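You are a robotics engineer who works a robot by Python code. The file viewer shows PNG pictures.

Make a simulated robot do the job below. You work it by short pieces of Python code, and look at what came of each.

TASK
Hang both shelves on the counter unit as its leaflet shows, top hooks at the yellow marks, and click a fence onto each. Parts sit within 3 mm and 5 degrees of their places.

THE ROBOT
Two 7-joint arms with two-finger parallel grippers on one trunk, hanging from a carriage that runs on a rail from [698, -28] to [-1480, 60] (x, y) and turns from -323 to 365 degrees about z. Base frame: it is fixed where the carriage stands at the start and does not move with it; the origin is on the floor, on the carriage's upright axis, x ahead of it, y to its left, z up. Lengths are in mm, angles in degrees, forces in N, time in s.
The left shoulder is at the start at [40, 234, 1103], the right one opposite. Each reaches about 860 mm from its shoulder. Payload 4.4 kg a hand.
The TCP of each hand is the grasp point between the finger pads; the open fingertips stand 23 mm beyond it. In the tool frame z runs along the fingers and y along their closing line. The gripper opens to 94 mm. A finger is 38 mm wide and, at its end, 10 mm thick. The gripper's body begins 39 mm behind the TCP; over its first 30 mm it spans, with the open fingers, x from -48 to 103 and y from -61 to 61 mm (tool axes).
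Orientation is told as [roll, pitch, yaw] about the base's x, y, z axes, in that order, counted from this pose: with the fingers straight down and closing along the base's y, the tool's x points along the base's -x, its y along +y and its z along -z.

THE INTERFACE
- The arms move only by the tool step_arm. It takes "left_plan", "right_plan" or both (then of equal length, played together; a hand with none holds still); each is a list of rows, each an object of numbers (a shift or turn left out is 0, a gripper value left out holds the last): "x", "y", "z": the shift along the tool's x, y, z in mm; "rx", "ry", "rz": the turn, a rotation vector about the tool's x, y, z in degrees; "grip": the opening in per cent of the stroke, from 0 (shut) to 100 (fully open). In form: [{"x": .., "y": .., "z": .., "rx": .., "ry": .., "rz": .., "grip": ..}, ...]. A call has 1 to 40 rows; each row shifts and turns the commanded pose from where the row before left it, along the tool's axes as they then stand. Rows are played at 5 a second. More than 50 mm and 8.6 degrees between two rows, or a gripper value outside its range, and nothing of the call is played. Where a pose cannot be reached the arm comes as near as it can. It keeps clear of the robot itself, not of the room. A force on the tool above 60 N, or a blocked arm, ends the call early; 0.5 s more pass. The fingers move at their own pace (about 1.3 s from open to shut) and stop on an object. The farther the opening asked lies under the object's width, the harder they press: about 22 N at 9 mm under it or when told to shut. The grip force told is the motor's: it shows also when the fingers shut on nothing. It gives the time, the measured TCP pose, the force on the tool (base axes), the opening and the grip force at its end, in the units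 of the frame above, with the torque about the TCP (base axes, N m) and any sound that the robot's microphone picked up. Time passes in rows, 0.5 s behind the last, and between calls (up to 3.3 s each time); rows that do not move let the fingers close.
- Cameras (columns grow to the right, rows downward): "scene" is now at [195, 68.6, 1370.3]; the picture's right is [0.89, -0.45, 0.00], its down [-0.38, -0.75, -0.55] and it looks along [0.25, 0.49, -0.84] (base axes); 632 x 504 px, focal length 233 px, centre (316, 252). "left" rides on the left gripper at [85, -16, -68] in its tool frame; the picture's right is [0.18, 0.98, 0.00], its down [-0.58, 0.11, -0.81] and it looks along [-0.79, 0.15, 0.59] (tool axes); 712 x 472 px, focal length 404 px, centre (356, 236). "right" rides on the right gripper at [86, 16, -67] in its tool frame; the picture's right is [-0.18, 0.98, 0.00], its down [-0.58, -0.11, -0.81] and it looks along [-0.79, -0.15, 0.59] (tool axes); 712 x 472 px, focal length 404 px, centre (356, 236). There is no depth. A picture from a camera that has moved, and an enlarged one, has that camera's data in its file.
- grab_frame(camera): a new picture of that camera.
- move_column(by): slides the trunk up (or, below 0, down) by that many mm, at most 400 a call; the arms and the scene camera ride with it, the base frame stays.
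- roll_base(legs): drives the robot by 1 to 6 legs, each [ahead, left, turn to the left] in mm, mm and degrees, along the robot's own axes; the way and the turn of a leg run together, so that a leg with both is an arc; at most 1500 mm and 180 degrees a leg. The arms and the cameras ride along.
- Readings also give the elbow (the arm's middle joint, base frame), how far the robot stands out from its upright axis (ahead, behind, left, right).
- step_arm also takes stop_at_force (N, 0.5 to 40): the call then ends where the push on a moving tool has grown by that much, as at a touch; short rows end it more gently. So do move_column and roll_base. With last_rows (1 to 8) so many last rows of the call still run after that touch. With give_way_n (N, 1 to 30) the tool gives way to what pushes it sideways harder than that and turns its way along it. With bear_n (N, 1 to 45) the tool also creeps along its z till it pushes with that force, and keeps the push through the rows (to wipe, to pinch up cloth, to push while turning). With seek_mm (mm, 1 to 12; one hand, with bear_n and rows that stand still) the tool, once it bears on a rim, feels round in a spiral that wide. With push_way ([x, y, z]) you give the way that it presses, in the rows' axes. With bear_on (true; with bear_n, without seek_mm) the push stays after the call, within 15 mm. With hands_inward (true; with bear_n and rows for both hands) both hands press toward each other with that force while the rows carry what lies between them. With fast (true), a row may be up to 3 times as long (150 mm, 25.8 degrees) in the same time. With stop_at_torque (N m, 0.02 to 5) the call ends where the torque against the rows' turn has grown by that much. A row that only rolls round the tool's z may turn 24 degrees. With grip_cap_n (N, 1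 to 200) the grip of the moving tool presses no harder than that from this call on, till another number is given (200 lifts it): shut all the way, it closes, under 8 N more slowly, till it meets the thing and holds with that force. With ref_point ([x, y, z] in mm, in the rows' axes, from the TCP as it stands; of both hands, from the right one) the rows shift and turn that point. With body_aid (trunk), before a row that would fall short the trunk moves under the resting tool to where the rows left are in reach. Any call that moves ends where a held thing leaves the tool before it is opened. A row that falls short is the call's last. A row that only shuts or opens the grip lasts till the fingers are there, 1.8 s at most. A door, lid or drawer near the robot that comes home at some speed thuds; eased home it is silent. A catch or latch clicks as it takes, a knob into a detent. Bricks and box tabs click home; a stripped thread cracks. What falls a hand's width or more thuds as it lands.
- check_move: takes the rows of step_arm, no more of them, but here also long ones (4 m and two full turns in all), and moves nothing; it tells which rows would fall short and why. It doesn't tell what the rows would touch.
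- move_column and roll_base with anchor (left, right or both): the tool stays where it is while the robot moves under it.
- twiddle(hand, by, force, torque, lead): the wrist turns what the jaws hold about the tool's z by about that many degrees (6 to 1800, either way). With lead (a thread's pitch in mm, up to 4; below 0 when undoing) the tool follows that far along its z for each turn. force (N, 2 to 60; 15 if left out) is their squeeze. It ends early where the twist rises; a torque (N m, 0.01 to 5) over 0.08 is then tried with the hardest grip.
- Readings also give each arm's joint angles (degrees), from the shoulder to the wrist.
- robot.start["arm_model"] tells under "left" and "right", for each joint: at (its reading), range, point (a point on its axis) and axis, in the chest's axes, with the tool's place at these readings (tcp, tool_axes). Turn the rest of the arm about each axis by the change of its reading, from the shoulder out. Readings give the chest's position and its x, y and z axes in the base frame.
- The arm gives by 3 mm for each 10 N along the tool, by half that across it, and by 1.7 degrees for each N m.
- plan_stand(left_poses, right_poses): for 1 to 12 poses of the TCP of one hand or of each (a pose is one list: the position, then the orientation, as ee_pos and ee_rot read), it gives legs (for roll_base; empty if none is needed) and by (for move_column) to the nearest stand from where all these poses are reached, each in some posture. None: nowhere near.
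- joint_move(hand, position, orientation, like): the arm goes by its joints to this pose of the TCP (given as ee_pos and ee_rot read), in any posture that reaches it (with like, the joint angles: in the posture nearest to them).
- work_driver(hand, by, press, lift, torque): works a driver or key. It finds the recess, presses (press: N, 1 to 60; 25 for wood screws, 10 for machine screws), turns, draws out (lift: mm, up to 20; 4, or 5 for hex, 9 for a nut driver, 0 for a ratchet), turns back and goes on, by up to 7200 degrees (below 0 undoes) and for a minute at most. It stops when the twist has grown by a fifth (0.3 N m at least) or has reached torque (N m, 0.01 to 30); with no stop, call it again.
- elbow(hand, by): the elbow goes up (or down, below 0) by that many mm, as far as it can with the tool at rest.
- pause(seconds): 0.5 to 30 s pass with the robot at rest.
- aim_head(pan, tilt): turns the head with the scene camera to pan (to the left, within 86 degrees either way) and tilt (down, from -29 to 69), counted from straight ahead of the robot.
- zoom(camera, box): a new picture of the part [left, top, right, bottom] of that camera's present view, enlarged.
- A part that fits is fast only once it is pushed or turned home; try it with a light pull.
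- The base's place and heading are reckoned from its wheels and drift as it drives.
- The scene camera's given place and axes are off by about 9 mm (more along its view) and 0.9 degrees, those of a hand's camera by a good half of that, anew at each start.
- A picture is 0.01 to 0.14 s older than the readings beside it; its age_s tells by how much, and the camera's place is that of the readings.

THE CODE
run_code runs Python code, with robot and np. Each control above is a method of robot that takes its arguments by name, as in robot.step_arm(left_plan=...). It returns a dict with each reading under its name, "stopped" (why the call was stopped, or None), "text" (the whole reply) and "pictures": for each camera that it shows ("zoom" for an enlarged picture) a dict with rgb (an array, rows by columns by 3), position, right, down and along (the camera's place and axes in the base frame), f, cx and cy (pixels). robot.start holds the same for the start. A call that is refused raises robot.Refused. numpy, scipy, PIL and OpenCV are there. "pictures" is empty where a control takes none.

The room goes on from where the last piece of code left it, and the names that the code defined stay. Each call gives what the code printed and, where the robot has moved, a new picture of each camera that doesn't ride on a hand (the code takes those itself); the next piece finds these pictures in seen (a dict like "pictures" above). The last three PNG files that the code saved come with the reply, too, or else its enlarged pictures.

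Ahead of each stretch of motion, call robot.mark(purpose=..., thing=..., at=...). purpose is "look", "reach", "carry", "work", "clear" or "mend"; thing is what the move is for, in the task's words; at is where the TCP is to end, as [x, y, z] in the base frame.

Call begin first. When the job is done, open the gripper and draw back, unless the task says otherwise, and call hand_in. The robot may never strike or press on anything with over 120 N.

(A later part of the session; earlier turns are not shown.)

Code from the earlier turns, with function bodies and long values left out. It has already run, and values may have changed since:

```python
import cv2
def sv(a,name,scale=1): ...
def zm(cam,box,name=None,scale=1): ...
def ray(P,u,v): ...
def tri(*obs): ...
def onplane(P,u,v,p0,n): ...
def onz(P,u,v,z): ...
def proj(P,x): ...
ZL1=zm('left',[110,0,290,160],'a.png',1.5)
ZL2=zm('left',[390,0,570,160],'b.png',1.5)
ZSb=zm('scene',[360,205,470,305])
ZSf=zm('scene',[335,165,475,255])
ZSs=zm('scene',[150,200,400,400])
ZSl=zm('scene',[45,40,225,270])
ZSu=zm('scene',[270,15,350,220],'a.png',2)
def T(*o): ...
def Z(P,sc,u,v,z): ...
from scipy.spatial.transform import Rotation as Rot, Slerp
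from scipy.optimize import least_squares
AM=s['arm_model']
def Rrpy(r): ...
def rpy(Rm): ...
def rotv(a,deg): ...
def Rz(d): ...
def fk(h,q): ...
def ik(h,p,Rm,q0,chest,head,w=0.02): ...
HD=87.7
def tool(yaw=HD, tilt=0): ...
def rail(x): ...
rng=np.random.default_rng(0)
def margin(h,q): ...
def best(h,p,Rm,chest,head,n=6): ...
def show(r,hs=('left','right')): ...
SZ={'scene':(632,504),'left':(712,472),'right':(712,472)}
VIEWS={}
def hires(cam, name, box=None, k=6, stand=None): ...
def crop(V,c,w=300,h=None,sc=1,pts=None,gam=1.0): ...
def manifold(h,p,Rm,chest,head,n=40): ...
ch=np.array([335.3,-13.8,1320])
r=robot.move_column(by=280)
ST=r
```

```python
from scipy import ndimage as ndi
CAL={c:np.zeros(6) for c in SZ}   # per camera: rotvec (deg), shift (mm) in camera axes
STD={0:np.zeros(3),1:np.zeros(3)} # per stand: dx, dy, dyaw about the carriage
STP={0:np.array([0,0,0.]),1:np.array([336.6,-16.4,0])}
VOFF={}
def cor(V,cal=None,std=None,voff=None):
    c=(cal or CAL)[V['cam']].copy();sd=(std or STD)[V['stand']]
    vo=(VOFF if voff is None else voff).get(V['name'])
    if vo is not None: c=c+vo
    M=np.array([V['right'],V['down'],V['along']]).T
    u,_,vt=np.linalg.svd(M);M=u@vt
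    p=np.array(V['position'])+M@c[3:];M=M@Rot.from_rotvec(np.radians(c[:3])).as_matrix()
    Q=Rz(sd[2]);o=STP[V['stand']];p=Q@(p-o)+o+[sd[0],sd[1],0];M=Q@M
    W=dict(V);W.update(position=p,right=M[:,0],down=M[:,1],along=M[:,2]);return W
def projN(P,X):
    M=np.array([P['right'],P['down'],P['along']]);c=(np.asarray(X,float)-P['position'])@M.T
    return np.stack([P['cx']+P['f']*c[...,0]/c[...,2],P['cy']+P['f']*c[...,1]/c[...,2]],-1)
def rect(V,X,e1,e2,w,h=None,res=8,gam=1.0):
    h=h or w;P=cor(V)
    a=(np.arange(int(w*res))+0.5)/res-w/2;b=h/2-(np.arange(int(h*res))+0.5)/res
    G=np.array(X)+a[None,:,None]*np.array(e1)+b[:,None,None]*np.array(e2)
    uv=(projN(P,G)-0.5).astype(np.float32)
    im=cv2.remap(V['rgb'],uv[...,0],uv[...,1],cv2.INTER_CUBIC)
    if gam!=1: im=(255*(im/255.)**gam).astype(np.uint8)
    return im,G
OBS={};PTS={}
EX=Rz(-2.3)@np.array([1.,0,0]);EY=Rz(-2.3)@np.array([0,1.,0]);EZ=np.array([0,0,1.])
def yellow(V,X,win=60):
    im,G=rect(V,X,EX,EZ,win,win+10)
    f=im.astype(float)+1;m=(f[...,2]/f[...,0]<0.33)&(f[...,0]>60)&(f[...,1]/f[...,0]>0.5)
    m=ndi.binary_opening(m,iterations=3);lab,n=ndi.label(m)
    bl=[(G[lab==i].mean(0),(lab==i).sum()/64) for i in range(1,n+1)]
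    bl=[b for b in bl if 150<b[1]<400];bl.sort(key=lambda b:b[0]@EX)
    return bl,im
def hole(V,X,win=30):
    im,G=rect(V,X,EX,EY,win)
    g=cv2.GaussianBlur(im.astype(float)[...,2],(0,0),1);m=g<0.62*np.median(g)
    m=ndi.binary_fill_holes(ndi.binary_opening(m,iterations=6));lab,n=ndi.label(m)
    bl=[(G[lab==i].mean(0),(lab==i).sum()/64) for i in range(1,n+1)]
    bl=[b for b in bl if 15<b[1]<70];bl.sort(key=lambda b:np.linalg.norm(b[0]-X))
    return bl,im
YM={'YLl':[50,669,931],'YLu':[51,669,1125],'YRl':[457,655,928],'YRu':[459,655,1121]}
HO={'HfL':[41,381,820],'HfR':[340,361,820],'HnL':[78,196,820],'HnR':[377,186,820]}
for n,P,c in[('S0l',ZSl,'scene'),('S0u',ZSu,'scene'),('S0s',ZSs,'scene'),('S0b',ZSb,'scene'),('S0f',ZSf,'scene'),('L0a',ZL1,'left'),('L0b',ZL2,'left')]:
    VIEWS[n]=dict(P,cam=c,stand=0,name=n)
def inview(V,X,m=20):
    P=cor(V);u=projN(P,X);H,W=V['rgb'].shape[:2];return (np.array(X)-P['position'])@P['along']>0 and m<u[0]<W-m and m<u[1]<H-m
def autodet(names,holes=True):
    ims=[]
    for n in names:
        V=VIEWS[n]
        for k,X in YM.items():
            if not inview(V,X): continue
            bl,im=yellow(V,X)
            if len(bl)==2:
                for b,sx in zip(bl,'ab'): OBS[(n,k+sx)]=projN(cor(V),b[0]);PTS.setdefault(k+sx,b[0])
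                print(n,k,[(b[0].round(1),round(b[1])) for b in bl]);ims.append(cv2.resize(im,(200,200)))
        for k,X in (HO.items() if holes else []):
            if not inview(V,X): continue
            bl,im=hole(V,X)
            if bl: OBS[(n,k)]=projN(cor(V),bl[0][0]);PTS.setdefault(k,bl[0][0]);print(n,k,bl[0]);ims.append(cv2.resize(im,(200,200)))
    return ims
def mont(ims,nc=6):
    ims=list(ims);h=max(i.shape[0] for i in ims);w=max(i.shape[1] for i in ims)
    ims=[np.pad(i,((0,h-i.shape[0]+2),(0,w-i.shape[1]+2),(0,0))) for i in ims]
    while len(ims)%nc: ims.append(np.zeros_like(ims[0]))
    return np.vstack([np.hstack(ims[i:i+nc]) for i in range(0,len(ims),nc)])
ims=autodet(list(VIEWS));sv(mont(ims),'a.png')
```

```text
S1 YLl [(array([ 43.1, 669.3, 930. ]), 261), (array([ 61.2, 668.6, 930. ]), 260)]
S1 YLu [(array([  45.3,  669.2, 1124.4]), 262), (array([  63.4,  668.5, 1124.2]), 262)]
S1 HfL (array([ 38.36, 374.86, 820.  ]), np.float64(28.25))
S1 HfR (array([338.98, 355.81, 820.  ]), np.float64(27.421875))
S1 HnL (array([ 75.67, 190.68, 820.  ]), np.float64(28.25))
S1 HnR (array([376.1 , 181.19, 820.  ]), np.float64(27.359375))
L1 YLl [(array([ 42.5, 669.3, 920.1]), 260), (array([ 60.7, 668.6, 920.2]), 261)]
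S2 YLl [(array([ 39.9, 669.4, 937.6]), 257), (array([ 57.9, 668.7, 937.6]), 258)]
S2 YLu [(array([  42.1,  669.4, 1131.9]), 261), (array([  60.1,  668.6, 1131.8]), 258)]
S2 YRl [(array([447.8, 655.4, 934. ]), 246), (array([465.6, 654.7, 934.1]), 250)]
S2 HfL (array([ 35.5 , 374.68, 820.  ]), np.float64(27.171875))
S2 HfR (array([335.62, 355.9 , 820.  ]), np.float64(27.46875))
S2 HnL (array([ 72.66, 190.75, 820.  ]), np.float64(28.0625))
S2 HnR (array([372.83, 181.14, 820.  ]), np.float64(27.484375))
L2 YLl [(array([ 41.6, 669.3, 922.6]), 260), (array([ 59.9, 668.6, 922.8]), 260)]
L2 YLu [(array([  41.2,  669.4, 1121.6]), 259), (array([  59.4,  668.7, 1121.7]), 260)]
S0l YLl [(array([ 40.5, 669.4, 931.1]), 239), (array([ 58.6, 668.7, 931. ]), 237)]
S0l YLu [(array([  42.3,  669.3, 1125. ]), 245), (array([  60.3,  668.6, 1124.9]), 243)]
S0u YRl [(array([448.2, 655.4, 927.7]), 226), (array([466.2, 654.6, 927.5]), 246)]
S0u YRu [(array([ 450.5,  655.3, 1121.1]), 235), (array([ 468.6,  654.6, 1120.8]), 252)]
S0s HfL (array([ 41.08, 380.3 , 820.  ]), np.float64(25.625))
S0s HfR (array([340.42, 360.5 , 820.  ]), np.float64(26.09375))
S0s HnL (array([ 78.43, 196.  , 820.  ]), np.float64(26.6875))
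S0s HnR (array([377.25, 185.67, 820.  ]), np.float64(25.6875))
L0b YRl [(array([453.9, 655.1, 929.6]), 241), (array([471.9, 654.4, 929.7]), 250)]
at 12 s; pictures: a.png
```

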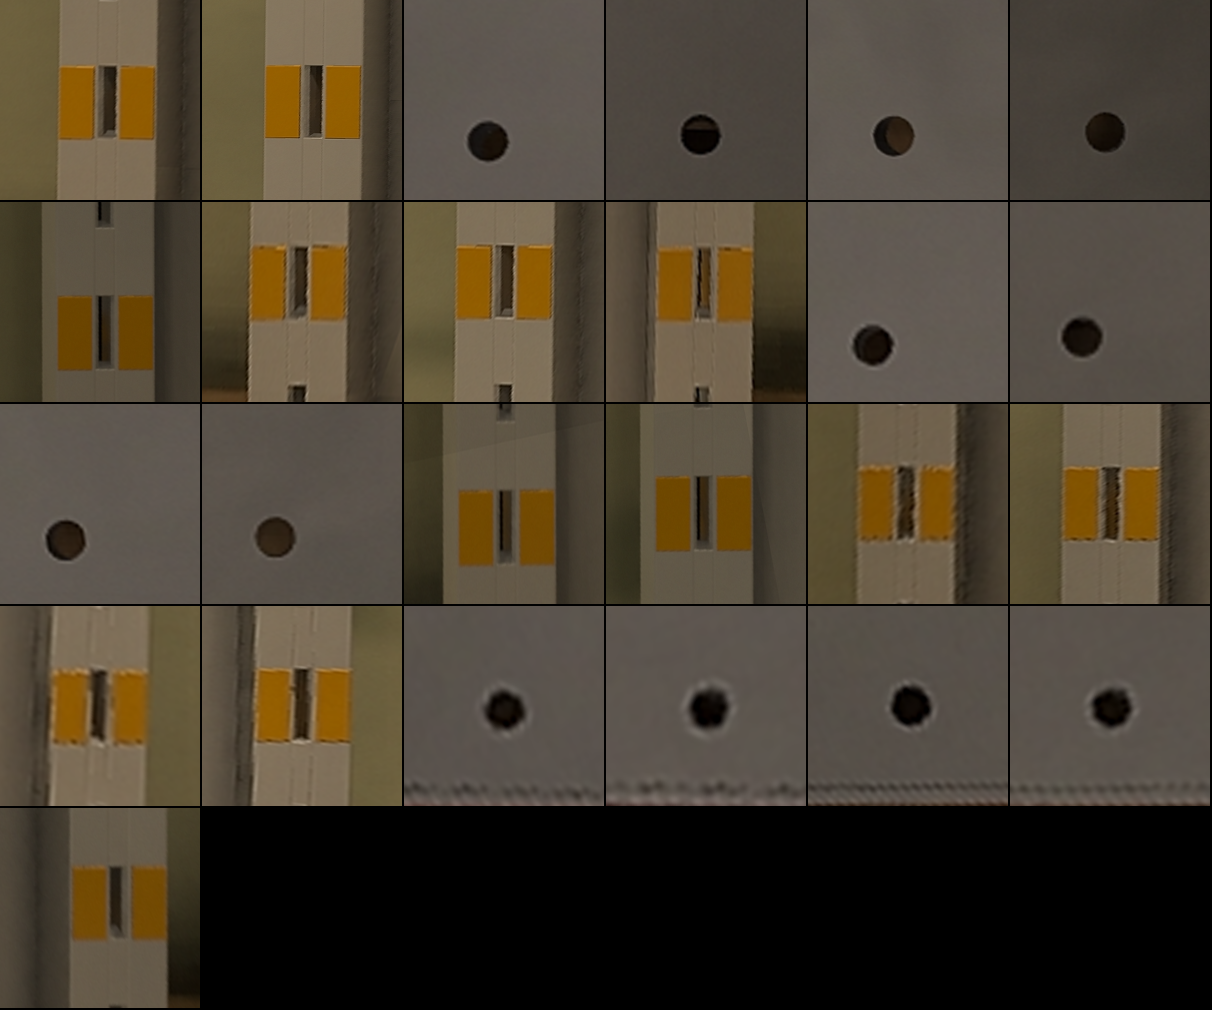

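```python
def BA(verbose=True,extra=None,refstand=1,sigv=(0.03,0.2)):
    from scipy.sparse import lil_matrix
    cnt={}
    for (n,k) in OBS: cnt.setdefault(k,set()).add(n)
    keys=[k for k in cnt if len(cnt[k])>=2];obs=[(n,k) for (n,k) in OBS if k in keys]
    views=sorted({n for n,k in obs});stands=[x for x in STD if x!=refstand];cams=list(CAL)
    grp={n:VIEWS[n].get('grp',n[:2] if VIEWS[n]['stand']==0 else n) for n in views};gs=sorted(set(grp.values()))
    x0=np.r_[np.concatenate([CAL[c] for c in cams]),np.concatenate([STD[x] for x in stands]),np.zeros(6*len(gs)),np.concatenate([PTS[k] for k in keys])]
    def un(x):
        cal={c:x[6*i:6*i+6] for i,c in enumerate(cams)};o=18
        std={refstand:STD[refstand]};std.update({c:x[o+3*i:o+3*i+3] for i,c in enumerate(stands)});o+=3*len(stands)
        g={c:x[o+6*i:o+6*i+6] for i,c in enumerate(gs)};o+=6*len(gs)
        return cal,std,g,{k:x[o+3*i:o+3*i+3] for i,k in enumerate(keys)}
    byv={n:[k for (m,k) in obs if m==n] for n in views}
    def f(x,det=False):
        cal,std,g,pts=un(x);vo={n:g[grp[n]] for n in views};res=[];d={}
        for n in views:
            P=cor(VIEWS[n],cal,std,vo);e=projN(P,np.array([pts[k] for k in byv[n]]))-np.array([OBS[(n,k)] for k in byv[n]])
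            sg=np.array([0.6 if k[0] in'YH' else 1.5 for k in byv[n]])[:,None]
            res.append((e/sg).ravel())
            if det: d[n]=dict(zip(byv[n],e))
        if det: return d
        for c in cams: res.append(cal[c]/(np.array([.55,.55,.55,4,4,7]) if c=='scene' else np.array([.33,.33,.33,2.5,2.5,4])))
        for c in stands: res.append(std[c]/np.array([5,5,0.7]))
        for c in gs: res.append(g[c]/np.array([sigv[0]]*3+[sigv[1]]*3))
        if extra: res.append(extra(pts))
        return np.concatenate(res)
    r=least_squares(f,x0,loss='soft_l1',f_scale=2.5,x_scale='jac')
    cal,std,g,pts=un(r.x);CAL.update(cal);STD.update(std);PTS.update(pts)
    for n in views: VOFF[n]=g[grp[n]]
    C=np.linalg.pinv(r.jac.T@r.jac);sd=un(np.sqrt(np.diag(C)))
    if verbose:
        print('cost',round(r.cost,1),'nres',len(r.fun))
        for c in cams: print(c,CAL[c],'+-',sd[0][c])
        for c in stands: print('stand',c,STD[c],'+-',sd[1][c])
        for n,e in f(r.x,True).items(): print(n,'voff',VOFF[n],'bad:',{k:v.round(1).tolist() for k,v in e.items() if np.linalg.norm(v)>2.5})
        for k in sorted(keys): print(k,PTS[k],'+-',sd[3][k],len(cnt[k]))
def ex_unit(p):
    r=[]
    def m(k): return (p[k+'a']+p[k+'b'])/2
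    ks=[k for k in YM if k+'a' in p]
    if 'YLl' in ks and 'YLu' in ks: r+=list((m('YLl')-m('YLu'))[:2]/0.2)
    if 'YRl' in ks and 'YRu' in ks: r+=list((m('YRl')-m('YRu'))[:2]/0.2)
    if 'YLl' in ks and 'YRl' in ks: r+=[(m('YLl')-m('YRl'))[2]/0.1]
    if 'YLu' in ks and 'YRu' in ks: r+=[(m('YLu')-m('YRu'))[2]/0.1]
    hs=[k for k in HO if k in p]
    r+=[(p[k][2]-p[hs[0]][2])/0.15 for k in hs[1:]]
    return np.array(r)
bl,im=yellow(VIEWS['R1'],YM['YRl'],80);print(bl)
if len(bl)==2:
    for b,sx in zip(bl,'ab'): OBS[('R1','YRl'+sx)]=projN(cor(VIEWS['R1']),b[0])
sv(im,'a.png')
BA(extra=ex_unit)
```

```text
[(array([466.74, 654.61, 901.3 ]), np.float64(305.734375)), (array([486.05, 653.83, 900.87]), np.float64(309.859375))]
cost 9.3 nres 145
scene [-0.03  0.76 -0.12  2.13  4.78 -6.3 ] +- [0.08 0.19 0.29 2.47 2.02 3.03]
left [-0.18  0.02 -0.01 -1.35 -1.47  0.72] +- [0.18 0.23 0.16 1.73 2.15 2.54]
right [-0.59  0.09 -0.17  0.    3.46  4.35] +- [0.33 0.28 0.31 2.11 2.59 3.76]
stand 0 [ 0.99 -1.99 -0.  ] +- [1.67 1.06 0.07]
L0b voff [ 0.   -0.   -0.   -0.01 -0.02 -0.  ] bad: {}
L1 voff [-0.02  0.03 -0.    0.12  0.08  0.04] bad: {}
L2 voff [ 0.01 -0.03  0.   -0.12 -0.07 -0.04] bad: {}
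R1 voff [-0.    0.   -0.    0.    0.02  0.01] bad: {}
S0l voff [ 0.    0.    0.    0.01 -0.01  0.01] bad: {}
S0s voff [ 0.    0.    0.    0.01 -0.01  0.01] bad: {}
S0u voff [ 0.    0.    0.    0.01 -0.01  0.01] bad: {}
S1 voff [-0.01  0.01 -0.    0.01  0.06 -0.  ] bad: {}
S2 voff [ 0.01 -0.    0.   -0.02 -0.03 -0.01] bad: {}
HfL [ 48.68 367.49 820.54] +- [2.01 3.31 3.11] 3
HfR [348.1  347.83 820.54] +- [1.93 2.2  3.12] 3
HnL [ 84.55 183.71 820.54] +- [2.55 3.17 3.11] 3
HnR [384.49 172.38 820.54] +- [2.53 2.2  3.12] 3
YLla [ 43.92 675.54 915.44] +- [2.14 3.36 3.02] 5
YLlb [ 62.4  674.89 915.47] +- [2.15 3.25 2.99] 5
YLua [  43.76  675.65 1115.54] +- [2.15 3.36 2.89] 4
YLub [  62.24  675.01 1115.53] +- [2.17 3.26 2.87] 4
YRla [463.84 660.07 915.22] +- [2.09 2.11 3.09] 4
YRlb [482.19 659.03 915.71] +- [2.16 2.08 3.  ] 4
at 12 s; pictures: a.png
```

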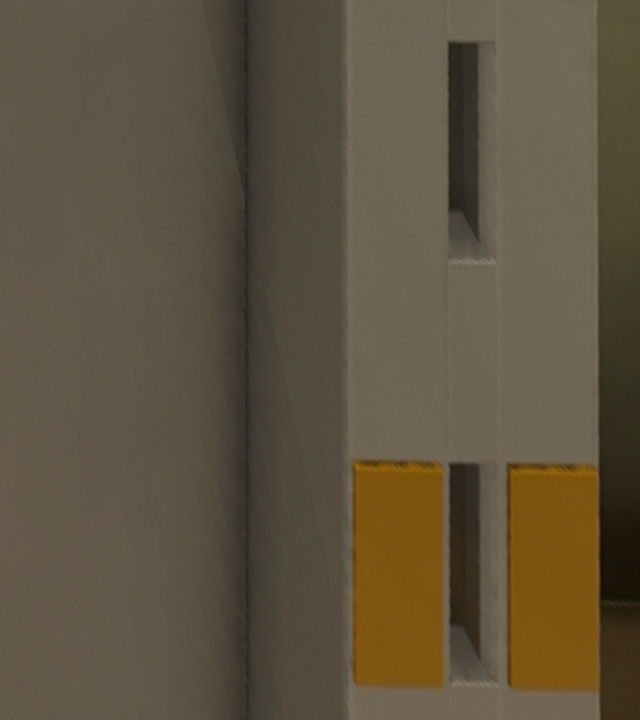

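```python
def TT(*o): return tri(*[(cor(VIEWS[n]),u,v) for n,u,v in o])
def s2(u,v): return ('S2',750+u/0.7,1070+v/0.7)
def s1(u,v): return ('S1',1700+u,1500+v)
def s0b(u,v): return ('S0b',u/1.7,v/1.7)
def l0a(u,v): return ('L0a',u/1.5,v/1.5)
tips=[TT(s2(1029,977),s1(717,1015),s0b(489,681),l0a(203,137)),TT(s2(1109,974),s1(897,1007),s0b(640,608),l0a(245,315)),TT(s2(1189,970),s1(1075,999),s0b(785,538)),TT(s2(1269,967),s0b(926,470))]
nots=[TT(s2(1001,753),s1(629,535),s0b(220,322),l0a(706,240)),TT(s2(1073,750),s1(783,530),s0b(361,263),l0a(709,402)),TT(s2(1146,747),s0b(498,208),l0a(711,540)),TT(s2(1219,745),s0b(630,154),l0a(713,657))]
for a,b in zip(tips,nots): print(a,b,np.degrees(np.arctan2(*(b[0]-a[0])[:2])),np.linalg.norm(b[0]-a[0]))
ims=[]
for n in('S0b','L0a','S2','S1'):
    i=0 if n in('L0a','S1') else 3
    c=(tips[i][0]+nots[i][0])/2+EY*12-EZ*30-EX*1.5
    im,G=rect(VIEWS[n],c,EY,EZ,190,100,res=5,gam=0.55);ims.append(im)
sv(mont(ims,1),'a.png')
```

```text
(array([513.58, 168.38, 857.19]), [1.2, 0.5, 1.0, 1.6]) (array([519.34, 306.17, 856.82]), [1.5, 0.2, 1.0, 0.9]) 2.3914405123668234 137.90462899949372
(array([568.04, 166.46, 857.91]), [1.4, 0.4, 0.9, 2.1]) (array([573.95, 304.37, 857.36]), [1.6, 0.7, 1.0, 1.1]) 2.4555175687941113 138.0388722018034
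(array([621.68, 164.23, 858.53]), [0.9, 0.5, 0.6]) (array([629.3 , 302.73, 856.81]), [1.4, 1.2, 1.1]) 3.1504247754565102 138.71706472045034
(array([675.47, 162.11, 860.15]), [0.7, 0.7]) (array([684.99, 300.76, 855.73]), [0.9, 0.8, 0.4]) 3.9293449871172266 139.04428680902348
at 12 s; pictures: none, as the robot has not moved
```

View /workdir/runs/start0/a.png

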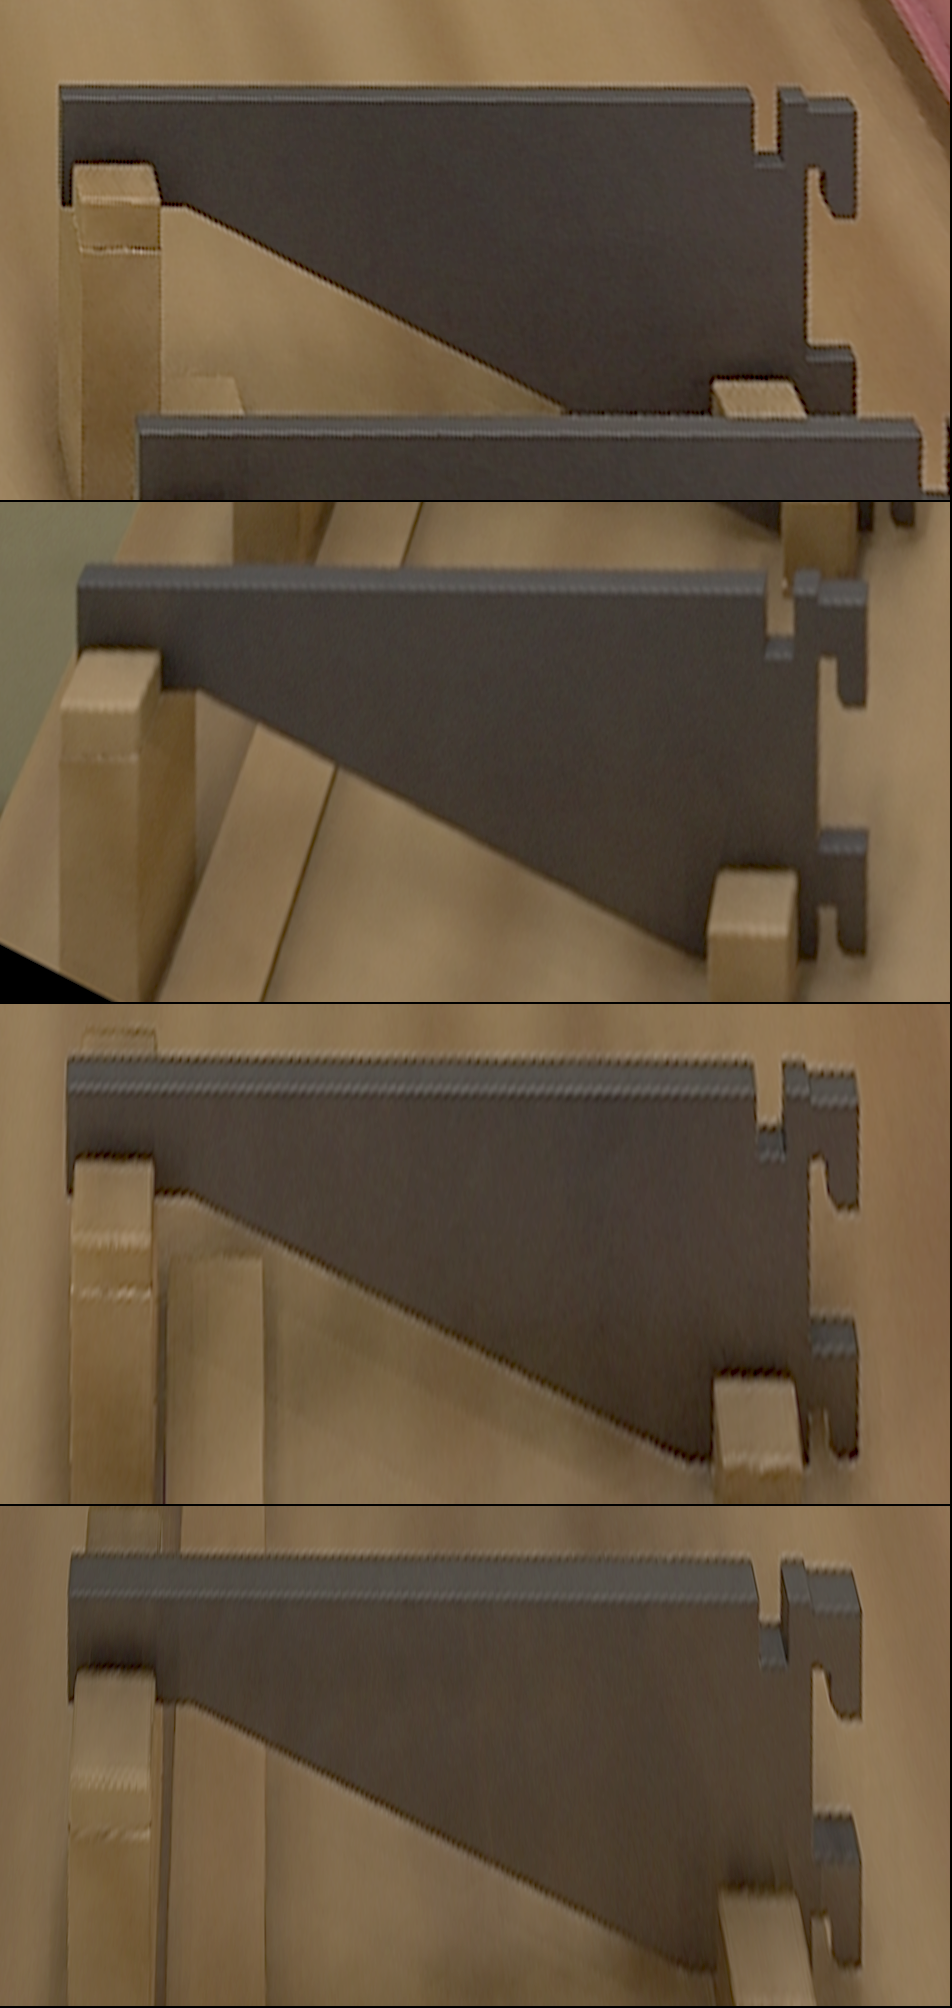

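```python
def pose(r,h): return np.array(r[h+'_ee_pos'],float),Rrpy(r[h+'_ee_rot'])
CMD={h:pose(ST,h) for h in('left','right')}
def rows_from(p,Rm,way,grips=None):
    rows=[]
    for i,(p2,R2) in enumerate(way):
        d=Rm.T@(np.array(p2)-p);w=np.degrees(Rot.from_matrix(Rm.T@R2).as_rotvec())
        row=dict(x=d[0],y=d[1],z=d[2],rx=w[0],ry=w[1],rz=w[2]);row={k:round(float(v),4) for k,v in row.items()}
        if grips is not None and grips[i] is not None: row['grip']=float(grips[i])
        rows.append(row);p,Rm=np.array(p2,float),R2
    return rows
def path(keys,step=35,dang=6,n=None,blend=0,ease=True):
    # keys: [(p,R),...] from the start pose; corners rounded by blend mm; returns the waypoints after the start
    P=[np.array(k[0],float) for k in keys];Rs=Rot.from_matrix([k[1] for k in keys])
    seg=[max(np.linalg.norm(P[i+1]-P[i])/step,np.degrees((Rs[i].inv()*Rs[i+1]).magnitude())/dang,1e-3) for i in range(len(P)-1)]
    c=np.r_[0,np.cumsum(seg)];tt=np.linspace(0,c[-1],2001)
    X=np.stack([np.interp(tt,c,[p[j] for p in P]) for j in range(3)],1)
    if blend and len(P)>2:
        k=max(1,int(blend/step/c[-1]*2000));k=min(k,900)
        Xp=np.vstack([2*X[0]-X[k:0:-1],X,2*X[-1]-X[-2:-k-2:-1]]);X=np.stack([np.convolve(Xp[:,j],np.ones(2*k+1)/(2*k+1),'valid') for j in range(3)],1)
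    if n is None: n=int(np.ceil(c[-1]*(1.25 if ease else 1)))
    n=max(n,1);u=np.arange(1,n+1)/n
    if ease and n>=4:
        a=0.2;v=1/(1-a);u=np.where(u<a,v*u*u/(2*a),np.where(u>1-a,1-v*(1-u)**2/(2*a),v*(u-a/2)))
    t=np.clip(u*c[-1],0,c[-1]);sl=Slerp(c,Rs)
    return [(np.array([np.interp(x,tt,X[:,j]) for j in range(3)]),sl(x).as_matrix()) for x in t]
ch=np.array(ST['chest position'])
print('b4 above');manifold('right',[679,225,960],tool(HD,0),ch,86)
print('b4');manifold('right',[679,225,845],tool(HD,0),ch,86)
way=path([CMD['right'],([679,225,960],tool(HD,0))],step=45)
c=robot.check_move(right_plan=rows_from(*CMD['right'],way));print(c)
```

```text
b4 above
   [ -19.   12.   10.  130.   16. -112.   -2.] elb [ 648.  -87. 1028.] m 3
   [-14.  56. -22. 130.  41. -87.  42.] elb [ 872.  -36. 1162.] m 14
   [  0.  66. -43. 130.  44. -78.  53.] elb [ 907.   10. 1214.] m 14
   [ 11.  70. -56. 130.  45. -73.  57.] elb [ 917.   31. 1236.] m 14
   [ 21.  72. -68. 130.  45. -70.  60.] elb [ 922.   48. 1252.] m 14
   [ 39.  73. -88. 130.  45. -66.  65.] elb [ 925.   73. 1274.] m 14
   [  71.   70. -125.  130.   45.  -58.   75.] elb [ 923.  124. 1315.] m 14
   [ -20.   37.   -5.  130. -147.  100. -155.] elb [ 788.  -82. 1089.] m 14
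   [  10.   70.  -55.  130. -135.   74. -123.] elb [ 916.   30. 1235.] m 14
   [  75.   69. -130.  130. -136.   56. -103.] elb [ 921.  134. 1322.] m 14
   [  86.   64. -144.  130. -137.   51.  -97.] elb [ 911.  165. 1344.] m 3
b4
   [-12. -16.  30. 112.  -7. -93. -35.] elb [ 482.  -36. 1021.] m 7
   [-21.   7.  10. 112.  10. -92.  -8.] elb [ 615.  -95. 1025.] m 23
   [ -9. -20.  36. 112. -10. -92. -41.] elb [ 459.  -16. 1026.] m 3
   [-21.   9.   8. 112.  11. -92.  -6.] elb [ 627.  -97. 1027.] m 23
   [ -2.  56. -46. 112.  35. -68.  46.] elb [ 868.    1. 1152.] m 32
   [ 17.  62. -73. 112.  38. -60.  58.] elb [ 891.   56. 1190.] m 32
   [  49.   61. -114.  112.   38.  -49.   75.] elb [ 894.  137. 1238.] m 32
   [  70.   51. -144.  112.   33.  -39.   95.] elb [ 866.  216. 1275.] m 3
   [ -20.   33.  -12.  112. -155.   83. -160.] elb [ 763.  -84. 1074.] m 9
   [ -13.   47.  -29.  112. -148.   75. -145.] elb [ 832.  -42. 1117.] m 16
   [   1.   57.  -51.  112. -144.   67. -132.] elb [ 873.   10. 1159.] m 20
   [  23.   62.  -81.  112. -142.   58. -119.] elb [ 894.   71. 1200.] m 22
   [  70.   51. -144.  112. -147.   39.  -85.] elb [ 866.  216. 1275.] m 3
{'stopped': None, 'text': 'every row is in reach', 'every row is in reach': '', 'pictures': {}}
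at 12 s; pictures: scene
```

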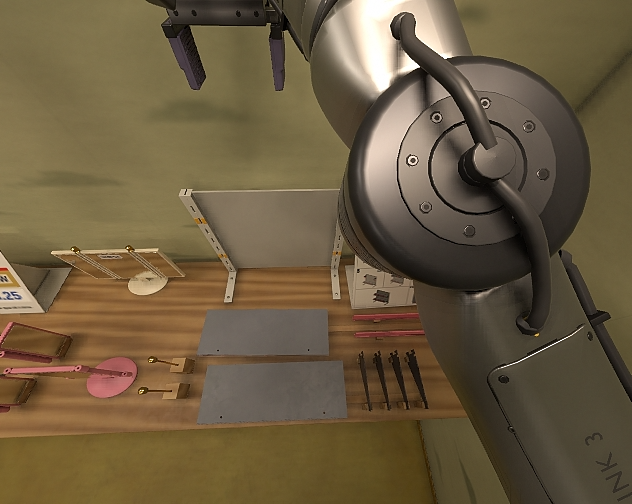

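```python
def sim(h,way,q,chest,head,w=0.02):
    q=np.array(q,float)
    for p,Rm in way:
        q,e,pts=ik(h,p,Rm,q,chest,head,w=w);print('  ',np.round(p),q.round(0),'elb',pts[3].round(0),'err',round(e,1))
b1tip=tips[0][0];G1=b1tip+EY*63+EZ*(-12);print(G1)
way=path([CMD['left'],(G1+[0,0,110],tool(HD,0))],step=45)
print(len(way),robot.check_move(left_plan=rows_from(*CMD['left'],way))['text'])
sim('left',way[1::2],ST['left_joint angles'],ch,86)
manifold('left',G1+[0,0,110],tool(HD,0),ch,86)
print();manifold('left',G1,tool(HD,0),ch,86)
```

```text
[516.11 231.33 845.19]
24 left hand would fall short: row 10, 11, 12, 13, 14, 15, 16, 17, 18, 19, 23, 24 (row 10: joint 4 at its end (1 is at the shoulder); short by 45.0 mm and 0.0 degrees; another posture of the arm reaches the last pose; with body_aid the robot looks for a place from which the rows are in reach)
   [ -55.  310. 1555.] [  15.  127.   16.  109.  136. -104.   26.] elb [-192.   31. 1614.] err 0.0
   [ -17.  305. 1515.] [ 14. 127.  17. 119. 137. -97.  33.] elb [-191.   35. 1615.] err 0.0
   [  42.  297. 1453.] [  8. 130.  19. 131. 138. -83.  42.] elb [-177.   54. 1632.] err 0.0
   [ 103.  288. 1389.] [ -2. 137.  24. 141. 136. -66.  52.] elb [-138.   98. 1665.] err 0.0
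   [ 163.  280. 1326.] [-23. 144.  38. 141. 129. -57.  68.] elb [ -90.  200. 1663.] err 26.5
   [ 224.  272. 1262.] [-63. 144.  72. 141. 105. -73. 100.] elb [ -71.  345. 1520.] err 29.9
   [ 285.  263. 1198.] [-63. 144.  62. 141.  98. -61.  98.] elb [ -73.  346. 1515.] err 72.9
   [ 346.  255. 1134.] [-63. 144.  54. 141.  93. -51.  98.] elb [ -75.  347. 1511.] err 144.7
   [ 407.  246. 1070.] [-63. 144.  49. 141.  88. -43.  98.] elb [ -76.  347. 1509.] err 222.2
   [ 465.  238. 1008.] [-63. 144.  45. 141.  84. -38.  99.] elb [ -77.  347. 1507.] err 300.0
   [503. 233. 968.] [-63. 144.  43. 141.  82. -35. 100.] elb [ -78.  347. 1506.] err 351.4
   [516. 231. 955.] [-63. 144.  43. 141.  81. -34. 100.] elb [ -78.  347. 1506.] err 368.6
   [   6.  -16.  -58.   94.   -3. -110.   60.] elb [ 235.   86. 1034.] m 5
   [ 38.  -6. -89.  94.  39. -98.  97.] elb [ 192.  265. 1093.] m 17
   [  53.   -8. -104.   94.   53.  -86.  109.] elb [ 206.  326. 1159.] m 15
   [  50.   -7. -100.   94. -130.   89.  -73.] elb [ 201.  314. 1143.] m 16
   [  72.  -15. -121.   94. -111.   66.  -60.] elb [ 252.  364. 1257.] m 8

   [ 10. -12. -64.  77.   4. -91.  67.] elb [ 212.  113. 1030.] m 11
   [ -2. -20. -47.  77. -15. -90.  50.] elb [ 254.   39. 1038.] m 3
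   [ 23.  -8. -80.  77.  21. -88.  81.] elb [ 195.  181. 1046.] m 15
   [ 35.  -7. -96.  77.  36. -82.  93.] elb [ 198.  243. 1080.] m 16
   [  62.  -20. -133.   77.   68.  -55.  115.] elb [ 274.  326. 1205.] m 3
   [  21.   -8.  -78.   77. -161.   89. -101.] elb [ 196.  173. 1043.] m 3
   [  36.   -8.  -97.   77. -143.   81.  -86.] elb [ 198.  247. 1083.] m 15
   [  54.  -14. -121.   77. -122.   65.  -71.] elb [ 239.  313. 1161.] m 9
at 12 s; pictures: scene
```

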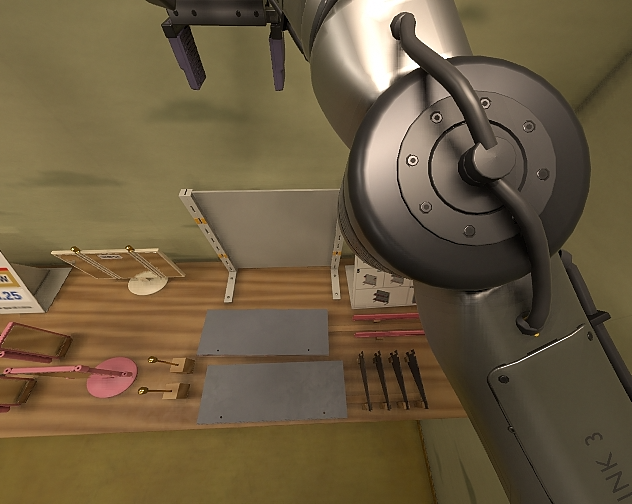

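```python
def jsim(h,qa,qb,chest,head,n=8):
    for u in np.linspace(0,1,n+1):
        q=np.array(qa)*(1-u)+np.array(qb)*u;p,Rm,pts=fk(h,q);Rc=Rz(head)
        print('  ',(Rc@p+chest).round(0),'z',(Rc@Rm)[:,2].round(2),'elb',(Rc@pts[3]+chest).round(0),'wr',(Rc@pts[5]+chest).round(0))
qa=ST['left_joint angles']
jsim('left',qa,[38,-6,-89,94,39,-98,97],ch,86)
qm,e,_=ik('left',[250,330,1170],tool(HD,0),np.array([60,30,-90,115,60,-85,70.]),ch,86);print(qm,e)
jsim('left',qa,qm,ch,86)
print('right')
qr,e,pp=ik('right',[679,225,960],tool(HD,0),np.array([-20,28,-3,130,25,-103,15.]),ch,86);print(qr,e,pp[3])
jsim('right',ST['right_joint angles'],qr,ch,86)
```

```text
[ -67.  312. 1568.] z [ 0.  0. -1.] elb [-191.   31. 1615.] wr [ -68.  312. 1730.]
   [-147.  349. 1456.] z [ 0.13 -0.06 -0.99] elb [-246.   56. 1518.] wr [-169.  358. 1616.]
   [-168.  380. 1315.] z [ 0.23 -0.16 -0.96] elb [-268.   90. 1412.] wr [-205.  406. 1470.]
   [-125.  401. 1171.] z [ 0.26 -0.29 -0.92] elb [-253.  132. 1307.] wr [-168.  447. 1321.]
   [ -28.  406. 1050.] z [ 0.23 -0.4  -0.89] elb [-204.  176. 1215.] wr [ -65.  471. 1194.]
   [105. 391. 967.] z [ 0.14 -0.46 -0.88] elb [-127.  217. 1144.] wr [  82.  466. 1109.]
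   [250. 356. 926.] z [ 0.02 -0.42 -0.91] elb [ -29.  248. 1098.] wr [ 246.  423. 1073.]
   [391. 300. 924.] z [-0.04 -0.26 -0.96] elb [  80.  265. 1082.] wr [ 398.  342. 1080.]
   [515. 228. 954.] z [ 0.01 -0.01 -1.  ] elb [ 190.  264. 1093.] wr [ 514.  230. 1116.]
[ 71.55  36.54 -80.68 135.32  78.2  -99.09  98.33] 0.005159721807813796
   [ -67.  312. 1568.] z [ 0.  0. -1.] elb [-191.   31. 1615.] wr [ -68.  312. 1730.]
   [-115.  318. 1492.] z [ 0.09 -0.03 -1.  ] elb [-234.   33. 1547.] wr [-129.  324. 1653.]
   [-126.  332. 1409.] z [ 0.16 -0.08 -0.98] elb [-260.   51. 1476.] wr [-152.  345. 1568.]
   [-100.  351. 1331.] z [ 0.2  -0.14 -0.97] elb [-268.   86. 1408.] wr [-133.  373. 1488.]
   [ -45.  368. 1268.] z [ 0.21 -0.18 -0.96] elb [-259.  135. 1350.] wr [ -79.  398. 1423.]
   [  28.  379. 1223.] z [ 0.18 -0.2  -0.96] elb [-232.  192. 1307.] wr [  -0.  412. 1379.]
   [ 109.  376. 1195.] z [ 0.12 -0.18 -0.98] elb [-190.  253. 1282.] wr [  90.  406. 1353.]
   [ 186.  359. 1180.] z [ 0.06 -0.11 -0.99] elb [-136.  311. 1276.] wr [ 177.  378. 1340.]
   [ 250.  330. 1170.] z [ 0. -0. -1.] elb [ -73.  359. 1287.] wr [ 250.  330. 1332.]
right
[ -20.78   28.32    0.55  130.01   27.59 -105.12   16.32] 0.0005520601279070099 [ 742.87  -90.49 1063.88]
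   [ 284.  567. 1535.] z [ 0. -0. -1.] elb [ 431.  312. 1555.] wr [ 284.  567. 1697.]
   [ 195.  595. 1415.] z [-0.57 -0.15 -0.81] elb [ 472.  362. 1468.] wr [ 288.  620. 1546.]
   [ 151.  602. 1374.] z [-0.95 -0.15 -0.26] elb [ 513.  380. 1364.] wr [ 305.  626. 1417.]
   [ 190.  639. 1352.] z [-0.95  0.2   0.24] elb [ 555.  363. 1257.] wr [ 344.  606. 1313.]
   [ 298.  677. 1280.] z [-0.66  0.68  0.32] elb [ 595.  310. 1158.] wr [ 405.  566. 1227.]
   [ 431.  659. 1155.] z [-0.31  0.95 -0.02] elb [ 634.  226. 1082.] wr [ 482.  505. 1158.]
   [ 547.  561. 1030.] z [-0.1   0.86 -0.5 ] elb [ 672.  122. 1039.] wr [ 562.  422. 1111.]
   [628. 403. 958.] z [-0.02  0.49 -0.87] elb [ 708.   12. 1033.] wr [ 632.  323. 1099.]
   [679. 225. 960.] z [ 0.  0. -1.] elb [ 743.  -90. 1064.] wr [ 679.  225. 1122.]
at 12 s; pictures: none, as the robot has not moved
```

```python
robot.mark(purpose='reach',thing='bracket',at=[516,231,845])
r=robot.joint_move(hand='left',position=[270,310,1140],orientation=[0,0,HD],like=[62,28,-82,128,66,-96,92]);ST=r
show(r,['left']);print(r['chest position'])
CMD['left']=(np.array([270,310,1140.]),tool(HD,0))
P=robot.grab_frame(camera='left')['pictures']['left'];sv(P['rgb'],'a.png',1.5)
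```

```text
Traceback (most recent call last):
  File "code24", line 2, in <module>
    r=robot.joint_move(hand='left',position=[270,310,1140],orientation=[0,0,HD],like=[62,28,-82,128,66,-96,92]);ST=r
Refused: it found no way there; nothing moved
at 12 s; pictures: scene
```

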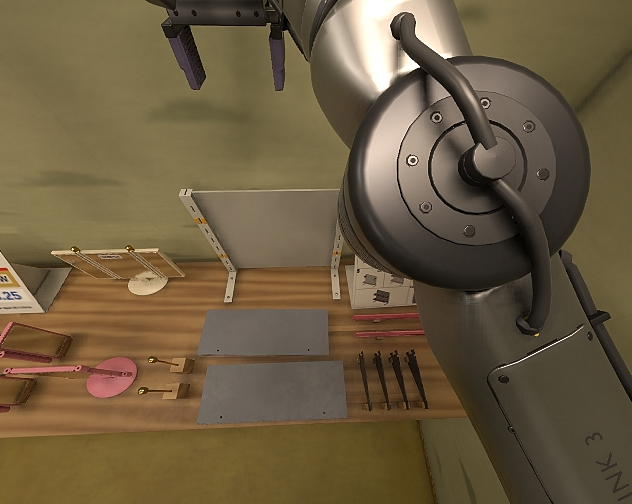

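```python
Rb=tool(HD,0)
for via in ([[-60,420,1250],[250,400,1080]],[[-80,400,1200],[250,380,1050]],[[20,460,1300],[280,400,1080]]):
    way=path([CMD['left']]+[(v,Rb) for v in via]+[(G1+[0,0,110],Rb)],step=46,blend=100)
    print(via,len(way),robot.check_move(left_plan=rows_from(*CMD['left'],way))['text'])
    q=np.array(ST['left_joint angles'],float);out=[]
    for i,(p,Rm) in enumerate(way):
        q,e,pts=ik('left',p,Rm,q,ch,86)
        if i%4==3 or i==len(way)-1: print('  ',np.round(p),q.round(0),'elb',pts[3].round(0),'err',round(e,1))
```

```text
[[-60, 420, 1250], [250, 400, 1080]] 28 left hand would fall short: row 17, 18, 19, 20, 21, 22, 23, 24, 25, 26, 27, 28 (row 17: joint 1, 2 at its end (1 is at the shoulder); short by 32.0 mm and 0.0 degrees; another posture of the arm reaches the last pose; with body_aid the robot looks for a place from which the rows are in reach)
   [ -66.  333. 1506.] [  13.  123.   13.  113.  131. -100.   27.] elb [-207.   47. 1594.] err 0.0
   [ -62.  389. 1342.] [ -4. 116.   8. 121. 114. -80.  33.] elb [-226.  109. 1550.] err 0.0
   [  16.  415. 1209.] [-36. 127.  18. 125. 103. -55.  50.] elb [-177.  224. 1553.] err 0.0
   [ 177.  404. 1120.] [-63. 144.  38. 126.  88. -48.  82.] elb [ -80.  347. 1504.] err 15.4
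   [ 328.  350. 1043.] [-63. 144.  40. 135.  80. -41.  95.] elb [ -79.  347. 1505.] err 166.3
   [465. 264. 979.] [-63. 144.  42. 141.  79. -36. 102.] elb [ -78.  347. 1506.] err 310.6
   [516. 231. 955.] [-63. 144.  43. 141.  81. -34. 100.] elb [ -78.  347. 1506.] err 368.6
[[-80, 400, 1200], [250, 380, 1050]] 29 left hand would fall short: row 18, 19, 20, 21, 22, 23, 24, 25, 26, 27, 28, 29 (row 18: joint 1, 2 at its end (1 is at the shoulder); short by 43.0 mm and 0.0 degrees; another posture of the arm reaches the last pose; with body_aid the robot looks for a place from which the rows are in reach)
   [ -70.  327. 1507.] [  14.  122.   12.  113.  131. -101.   27.] elb [-210.   42. 1589.] err 0.0
   [ -75.  366. 1342.] [  5. 111.   3. 123. 112. -85.  33.] elb [-242.   86. 1522.] err 0.0
   [ -37.  395. 1190.] [-31. 115.  12. 125.  97. -60.  44.] elb [-223.  177. 1510.] err 0.0
   [ 120.  388. 1109.] [-61. 141.  30. 128.  83. -45.  81.] elb [-102.  332. 1504.] err 0.0
   [ 283.  358. 1039.] [-63. 144.  36. 134.  79. -40.  94.] elb [ -80.  347. 1503.] err 136.0
   [434. 277. 984.] [-63. 144.  41. 141.  77. -37. 102.] elb [ -79.  347. 1505.] err 282.9
   [513. 233. 956.] [-63. 144.  43. 141.  81. -34. 100.] elb [ -78.  347. 1506.] err 365.1
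   [516. 231. 955.] [-63. 144.  43. 141.  81. -34. 100.] elb [ -78.  347. 1506.] err 368.6
[[20, 460, 1300], [280, 400, 1080]] 27 left hand would fall short: row 16, 17, 18, 19, 20, 21, 22, 23, 24, 25, 26, 27 (row 16: joint 1, 2 at its end (1 is at the shoulder); short by 38.0 mm and 0.0 degrees; another posture of the arm reaches the last pose; with body_aid the robot looks for a place from which the rows are in reach)
   [ -49.  343. 1512.] [  9. 126.  16. 112. 133. -97.  27.] elb [-195.   57. 1611.] err 0.0
   [  -1.  423. 1366.] [-16. 129.  18. 117. 124. -72.  35.] elb [-173.  157. 1610.] err 0.0
   [  98.  442. 1234.] [-40. 143.  24. 121. 115. -49.  53.] elb [ -94.  275. 1602.] err 0.0
   [ 234.  409. 1120.] [-63. 144.  43. 127.  90. -49.  84.] elb [ -78.  347. 1506.] err 57.5
   [ 370.  336. 1032.] [-63. 144.  42. 137.  80. -41.  98.] elb [ -78.  347. 1505.] err 203.8
   [488. 252. 970.] [-63. 144.  43. 141.  80. -35. 101.] elb [ -78.  347. 1506.] err 335.3
   [516. 231. 955.] [-63. 144.  43. 141.  81. -34. 100.] elb [ -78.  347. 1506.] err 368.6
at 12 s; pictures: scene
```

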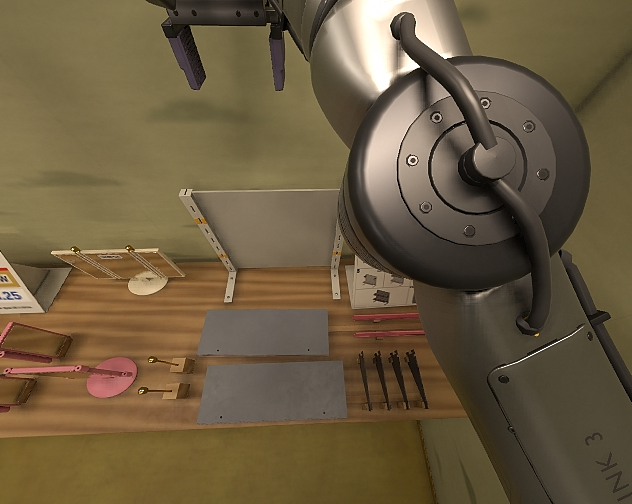

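```python
def jdev(h,qa,qb,chest,head):
    Rc=Rz(head);ps=np.array([Rc@fk(h,np.array(qa)*(1-u)+np.array(qb)*u)[0]+chest for u in np.linspace(0,1,21)])
    a,b=ps[0],ps[-1];t=np.clip((ps-a)@(b-a)/((b-a)@(b-a)),0,1)
    return np.linalg.norm(ps-a-t[:,None]*(b-a),axis=1).max(),min(a[2],b[2])-ps[:,2].min()
def simq(h,way,q,chest,head):
    q=np.array(q,float);qs=[];es=[];el=[]
    for p,Rm in way:
        q,e,pts=ik(h,p,Rm,q,chest,head);qs.append(q);es.append(e);el.append(pts[3])
    return np.array(qs),np.array(es),np.array(el)
for tg in([100,400,1150],[150,380,1150],[50,380,1150],[150,400,1200],[200,350,1180]):
    for like in([60,55,-75,120,80,-80,70],[70,45,-90,120,80,-75,70]):
        qm,e,pp=ik('left',tg,Rb,np.array(like,float),ch,86)
        way=path([(tg,Rb),(G1+[0,0,110],Rb),(G1,Rb)],step=46,blend=30)
        qs,es,el=simq('left',way,qm,ch,86)
        print(tg,qm.round(0),round(e,1),np.round(jdev('left',qa,qm,ch,86)),'then',es.max().round(1),qs[-1].round(0),min(margin('left',q) for q in qs).round(0),el[-1].round(0))
```

```text
[100, 400, 1150] [ 66.  61. -75. 128.  77. -92.  67.] 0.0 [147.   0.] then 0.0 [  39.   -8. -102.   77.   41.  -78.   97.] 13.0 [ 203.  263. 1096.]
[100, 400, 1150] [ 78.  62. -89. 128.  79. -86.  68.] 0.0 [147.   0.] then 0.0 [  45.  -10. -109.   77.   47.  -74.  102.] 13.0 [ 213.  284. 1117.]
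[150, 380, 1150] [ 67.  54. -77. 131.  76. -94.  77.] 0.0 [158.   0.] then 0.0 [  40.   -8. -103.   77.   42.  -78.   98.] 12.0 [ 204.  267. 1099.]
[150, 380, 1150] [ 78.  55. -89. 131.  78. -88.  79.] 0.0 [157.   0.] then 0.0 [  45.  -10. -110.   77.   48.  -73.  102.] 12.0 [ 214.  287. 1120.]
[50, 380, 1150] [ 64.  70. -74. 131.  78. -89.  61.] 0.0 [129.   0.] then 0.0 [  39.   -8. -101.   77.   40.  -79.   96.] 9.0 [ 202.  260. 1093.]
[50, 380, 1150] [ 76.  71. -88. 131.  79. -85.  62.] 0.0 [132.   0.] then 0.0 [  44.   -9. -108.   77.   46.  -75.  101.] 9.0 [ 211.  280. 1113.]
[150, 400, 1200] [ 73.  53. -74. 129.  84. -98.  76.] 0.0 [155.   0.] then 0.0 [  42.   -9. -105.   77.   43.  -77.   99.] 14.0 [ 206.  272. 1104.]
[150, 400, 1200] [ 83.  54. -86. 129.  86. -91.  76.] 0.0 [153.   0.] then 0.0 [  47.  -10. -111.   77.   49.  -72.  103.] 13.0 [ 217.  291. 1125.]
[200, 350, 1180] [ 71.  46. -77. 136.  80. -99.  89.] 0.0 [165.   0.] then 0.0 [  42.   -9. -105.   77.   44.  -76.  100.] 8.0 [ 208.  274. 1107.]
[200, 350, 1180] [ 81.  47. -89. 136.  82. -91.  91.] 0.0 [162.   0.] then 0.0 [  47.  -10. -112.   77.   50.  -72.  104.] 8.0 [ 218.  293. 1128.]
at 12 s; pictures: none, as the robot has not moved
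```

```python
tg=[150,380,1150]
robot.mark(purpose='reach',thing='bracket',at=[516,231,845])
r=robot.joint_move(hand='left',position=tg,orientation=[0,0,HD],like=[67,54,-77,131,76,-94,77]);ST=r
show(r,['left']);print(r['chest position'])
CMD['left']=(np.array(tg,float),Rb)
P=robot.grab_frame(camera='left')['pictures']['left'];sv(P['rgb'],'a.png',1.5)
```

```text
t 15.1 stopped: None
left [150.6, 379.4, 1150.3] [0.2, 0.1, 87.7] F [-0.2, 0.5, 0.0] T [-0.06, 0.02, -0.01] gap 94.1 0.0 
   q [65.8, 53.5, -75.3, 131.3, 76.1, -95.7, 77.1] elb [-162.3, 289.2, 1288.8]
[335.0, -12.8, 1382.7]
at 15 s; pictures: scene, a.png
```

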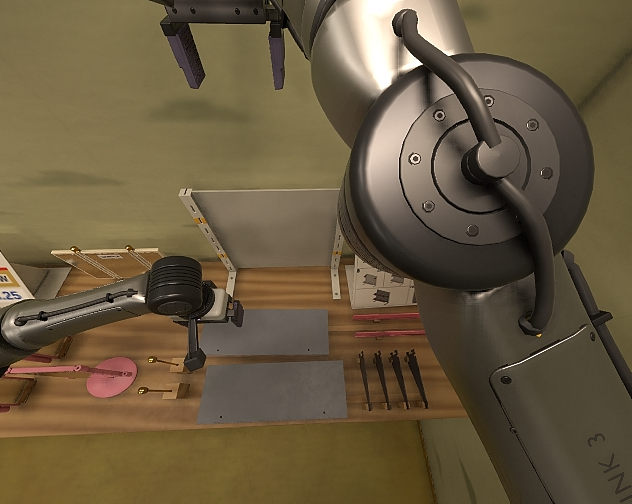

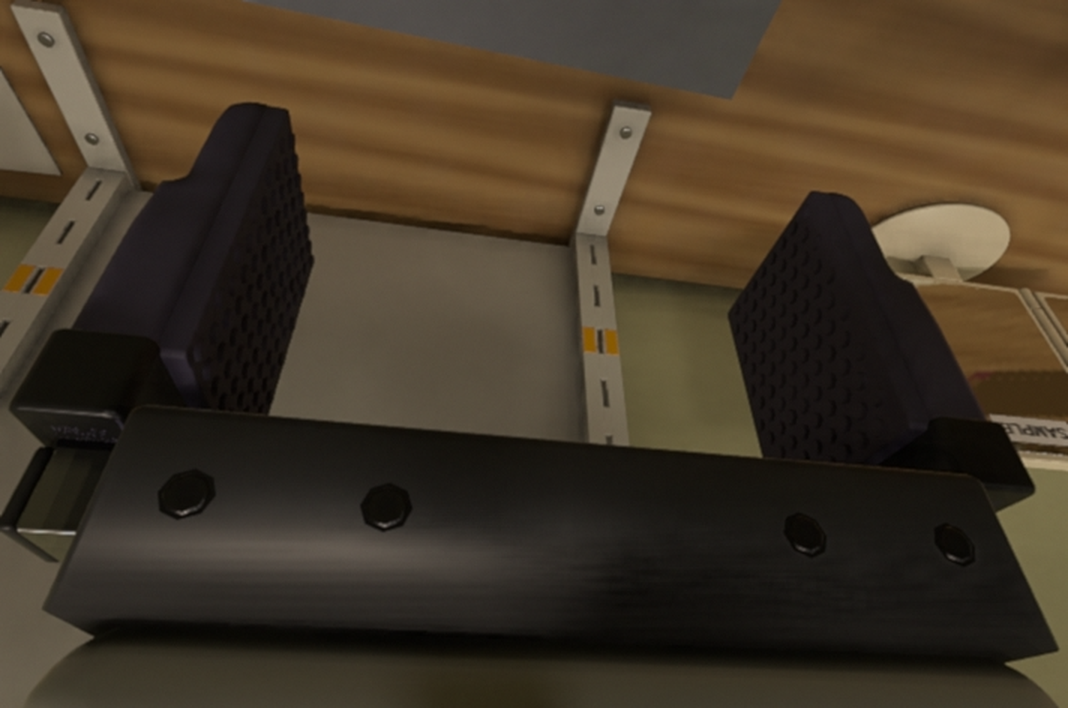

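```python
V=hires('left','L3',[0,0,712,390]);V['tcp']=pose(ST,'left');V['gap']=ST['left_finger_gap']
V=hires('scene','S3',[130,240,260,380]);V['tcpL']=pose(ST,'left')
ims=autodet(['L3'],holes=False)
sv(crop(VIEWS['S3'],(1170,1860),780,840,1.3,gam=0.7),'a.png')
sv(crop(VIEWS['L3'],(700,1100),1400,1500,0.7,gam=0.5),'b.png')
sv(crop(VIEWS['L3'],(3500,1400),1400,1500,0.7,gam=0.5),'c.png')
BA(extra=ex_unit)
```

```text
L3 YLl [(array([ 44.5, 669.2, 921.2]), 262), (array([ 62.9, 668.5, 921.3]), 262)]
L3 YRl [(array([458.4, 654.9, 922.2]), 264), (array([476.4, 654.2, 922.4]), 266)]
cost 10.7 nres 159
scene [-0.01  0.54 -0.46  3.72  5.18 -8.6 ] +- [0.08 0.11 0.15 1.34 1.65 2.27]
left [-0.09  0.12 -0.04 -0.91 -1.56 -0.79] +- [0.09 0.16 0.1  1.13 2.   1.76]
right [-0.55  0.15 -0.2  -0.09  3.06  5.45] +- [0.32 0.27 0.31 1.96 2.45 3.55]
stand 0 [ 2.75 -2.44 -0.01] +- [0.94 0.95 0.07]
L0b voff [ 0.01 -0.   -0.   -0.01 -0.02 -0.01] bad: {}
L1 voff [-0.04  0.03 -0.    0.12  0.13  0.05] bad: {}
L2 voff [ 0.02 -0.03  0.   -0.1  -0.07 -0.04] bad: {}
L3 voff [ 0.01 -0.    0.   -0.01 -0.05 -0.  ] bad: {}
R1 voff [-0.    0.   -0.   -0.    0.02  0.01] bad: {}
S0l voff [ 0.    0.    0.    0.02 -0.02 -0.  ] bad: {}
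S0s voff [ 0.    0.    0.    0.02 -0.02 -0.  ] bad: {}
S0u voff [ 0.    0.    0.    0.02 -0.02 -0.  ] bad: {}
S1 voff [-0.01  0.   -0.    0.01  0.04 -0.01] bad: {}
S2 voff [ 0.01 -0.   -0.   -0.02 -0.01  0.01] bad: {}
HfL [ 49.14 363.85 822.76] +- [1.24 1.36 2.78] 3
HfR [348.52 346.32 822.76] +- [0.95 0.91 2.78] 3
HnL [ 86.33 180.44 822.76] +- [1.21 1.38 2.78] 3
HnR [386.13 171.25 822.76] +- [1.06 0.99 2.78] 3
YLla [ 42.24 671.6  917.84] +- [1.59 1.25 2.58] 6
YLlb [ 60.7  671.11 917.77] +- [1.58 1.22 2.58] 6
YLua [  42.08  671.71 1117.71] +- [1.6  1.24 2.52] 4
YLub [  60.52  671.19 1117.66] +- [1.6  1.21 2.52] 4
YRla [462.04 659.15 917.66] +- [1.27 1.04 2.59] 5
YRlb [480.29 658.25 917.96] +- [1.31 1.04 2.59] 5
at 15 s; pictures: a.png, b.png, c.png
```

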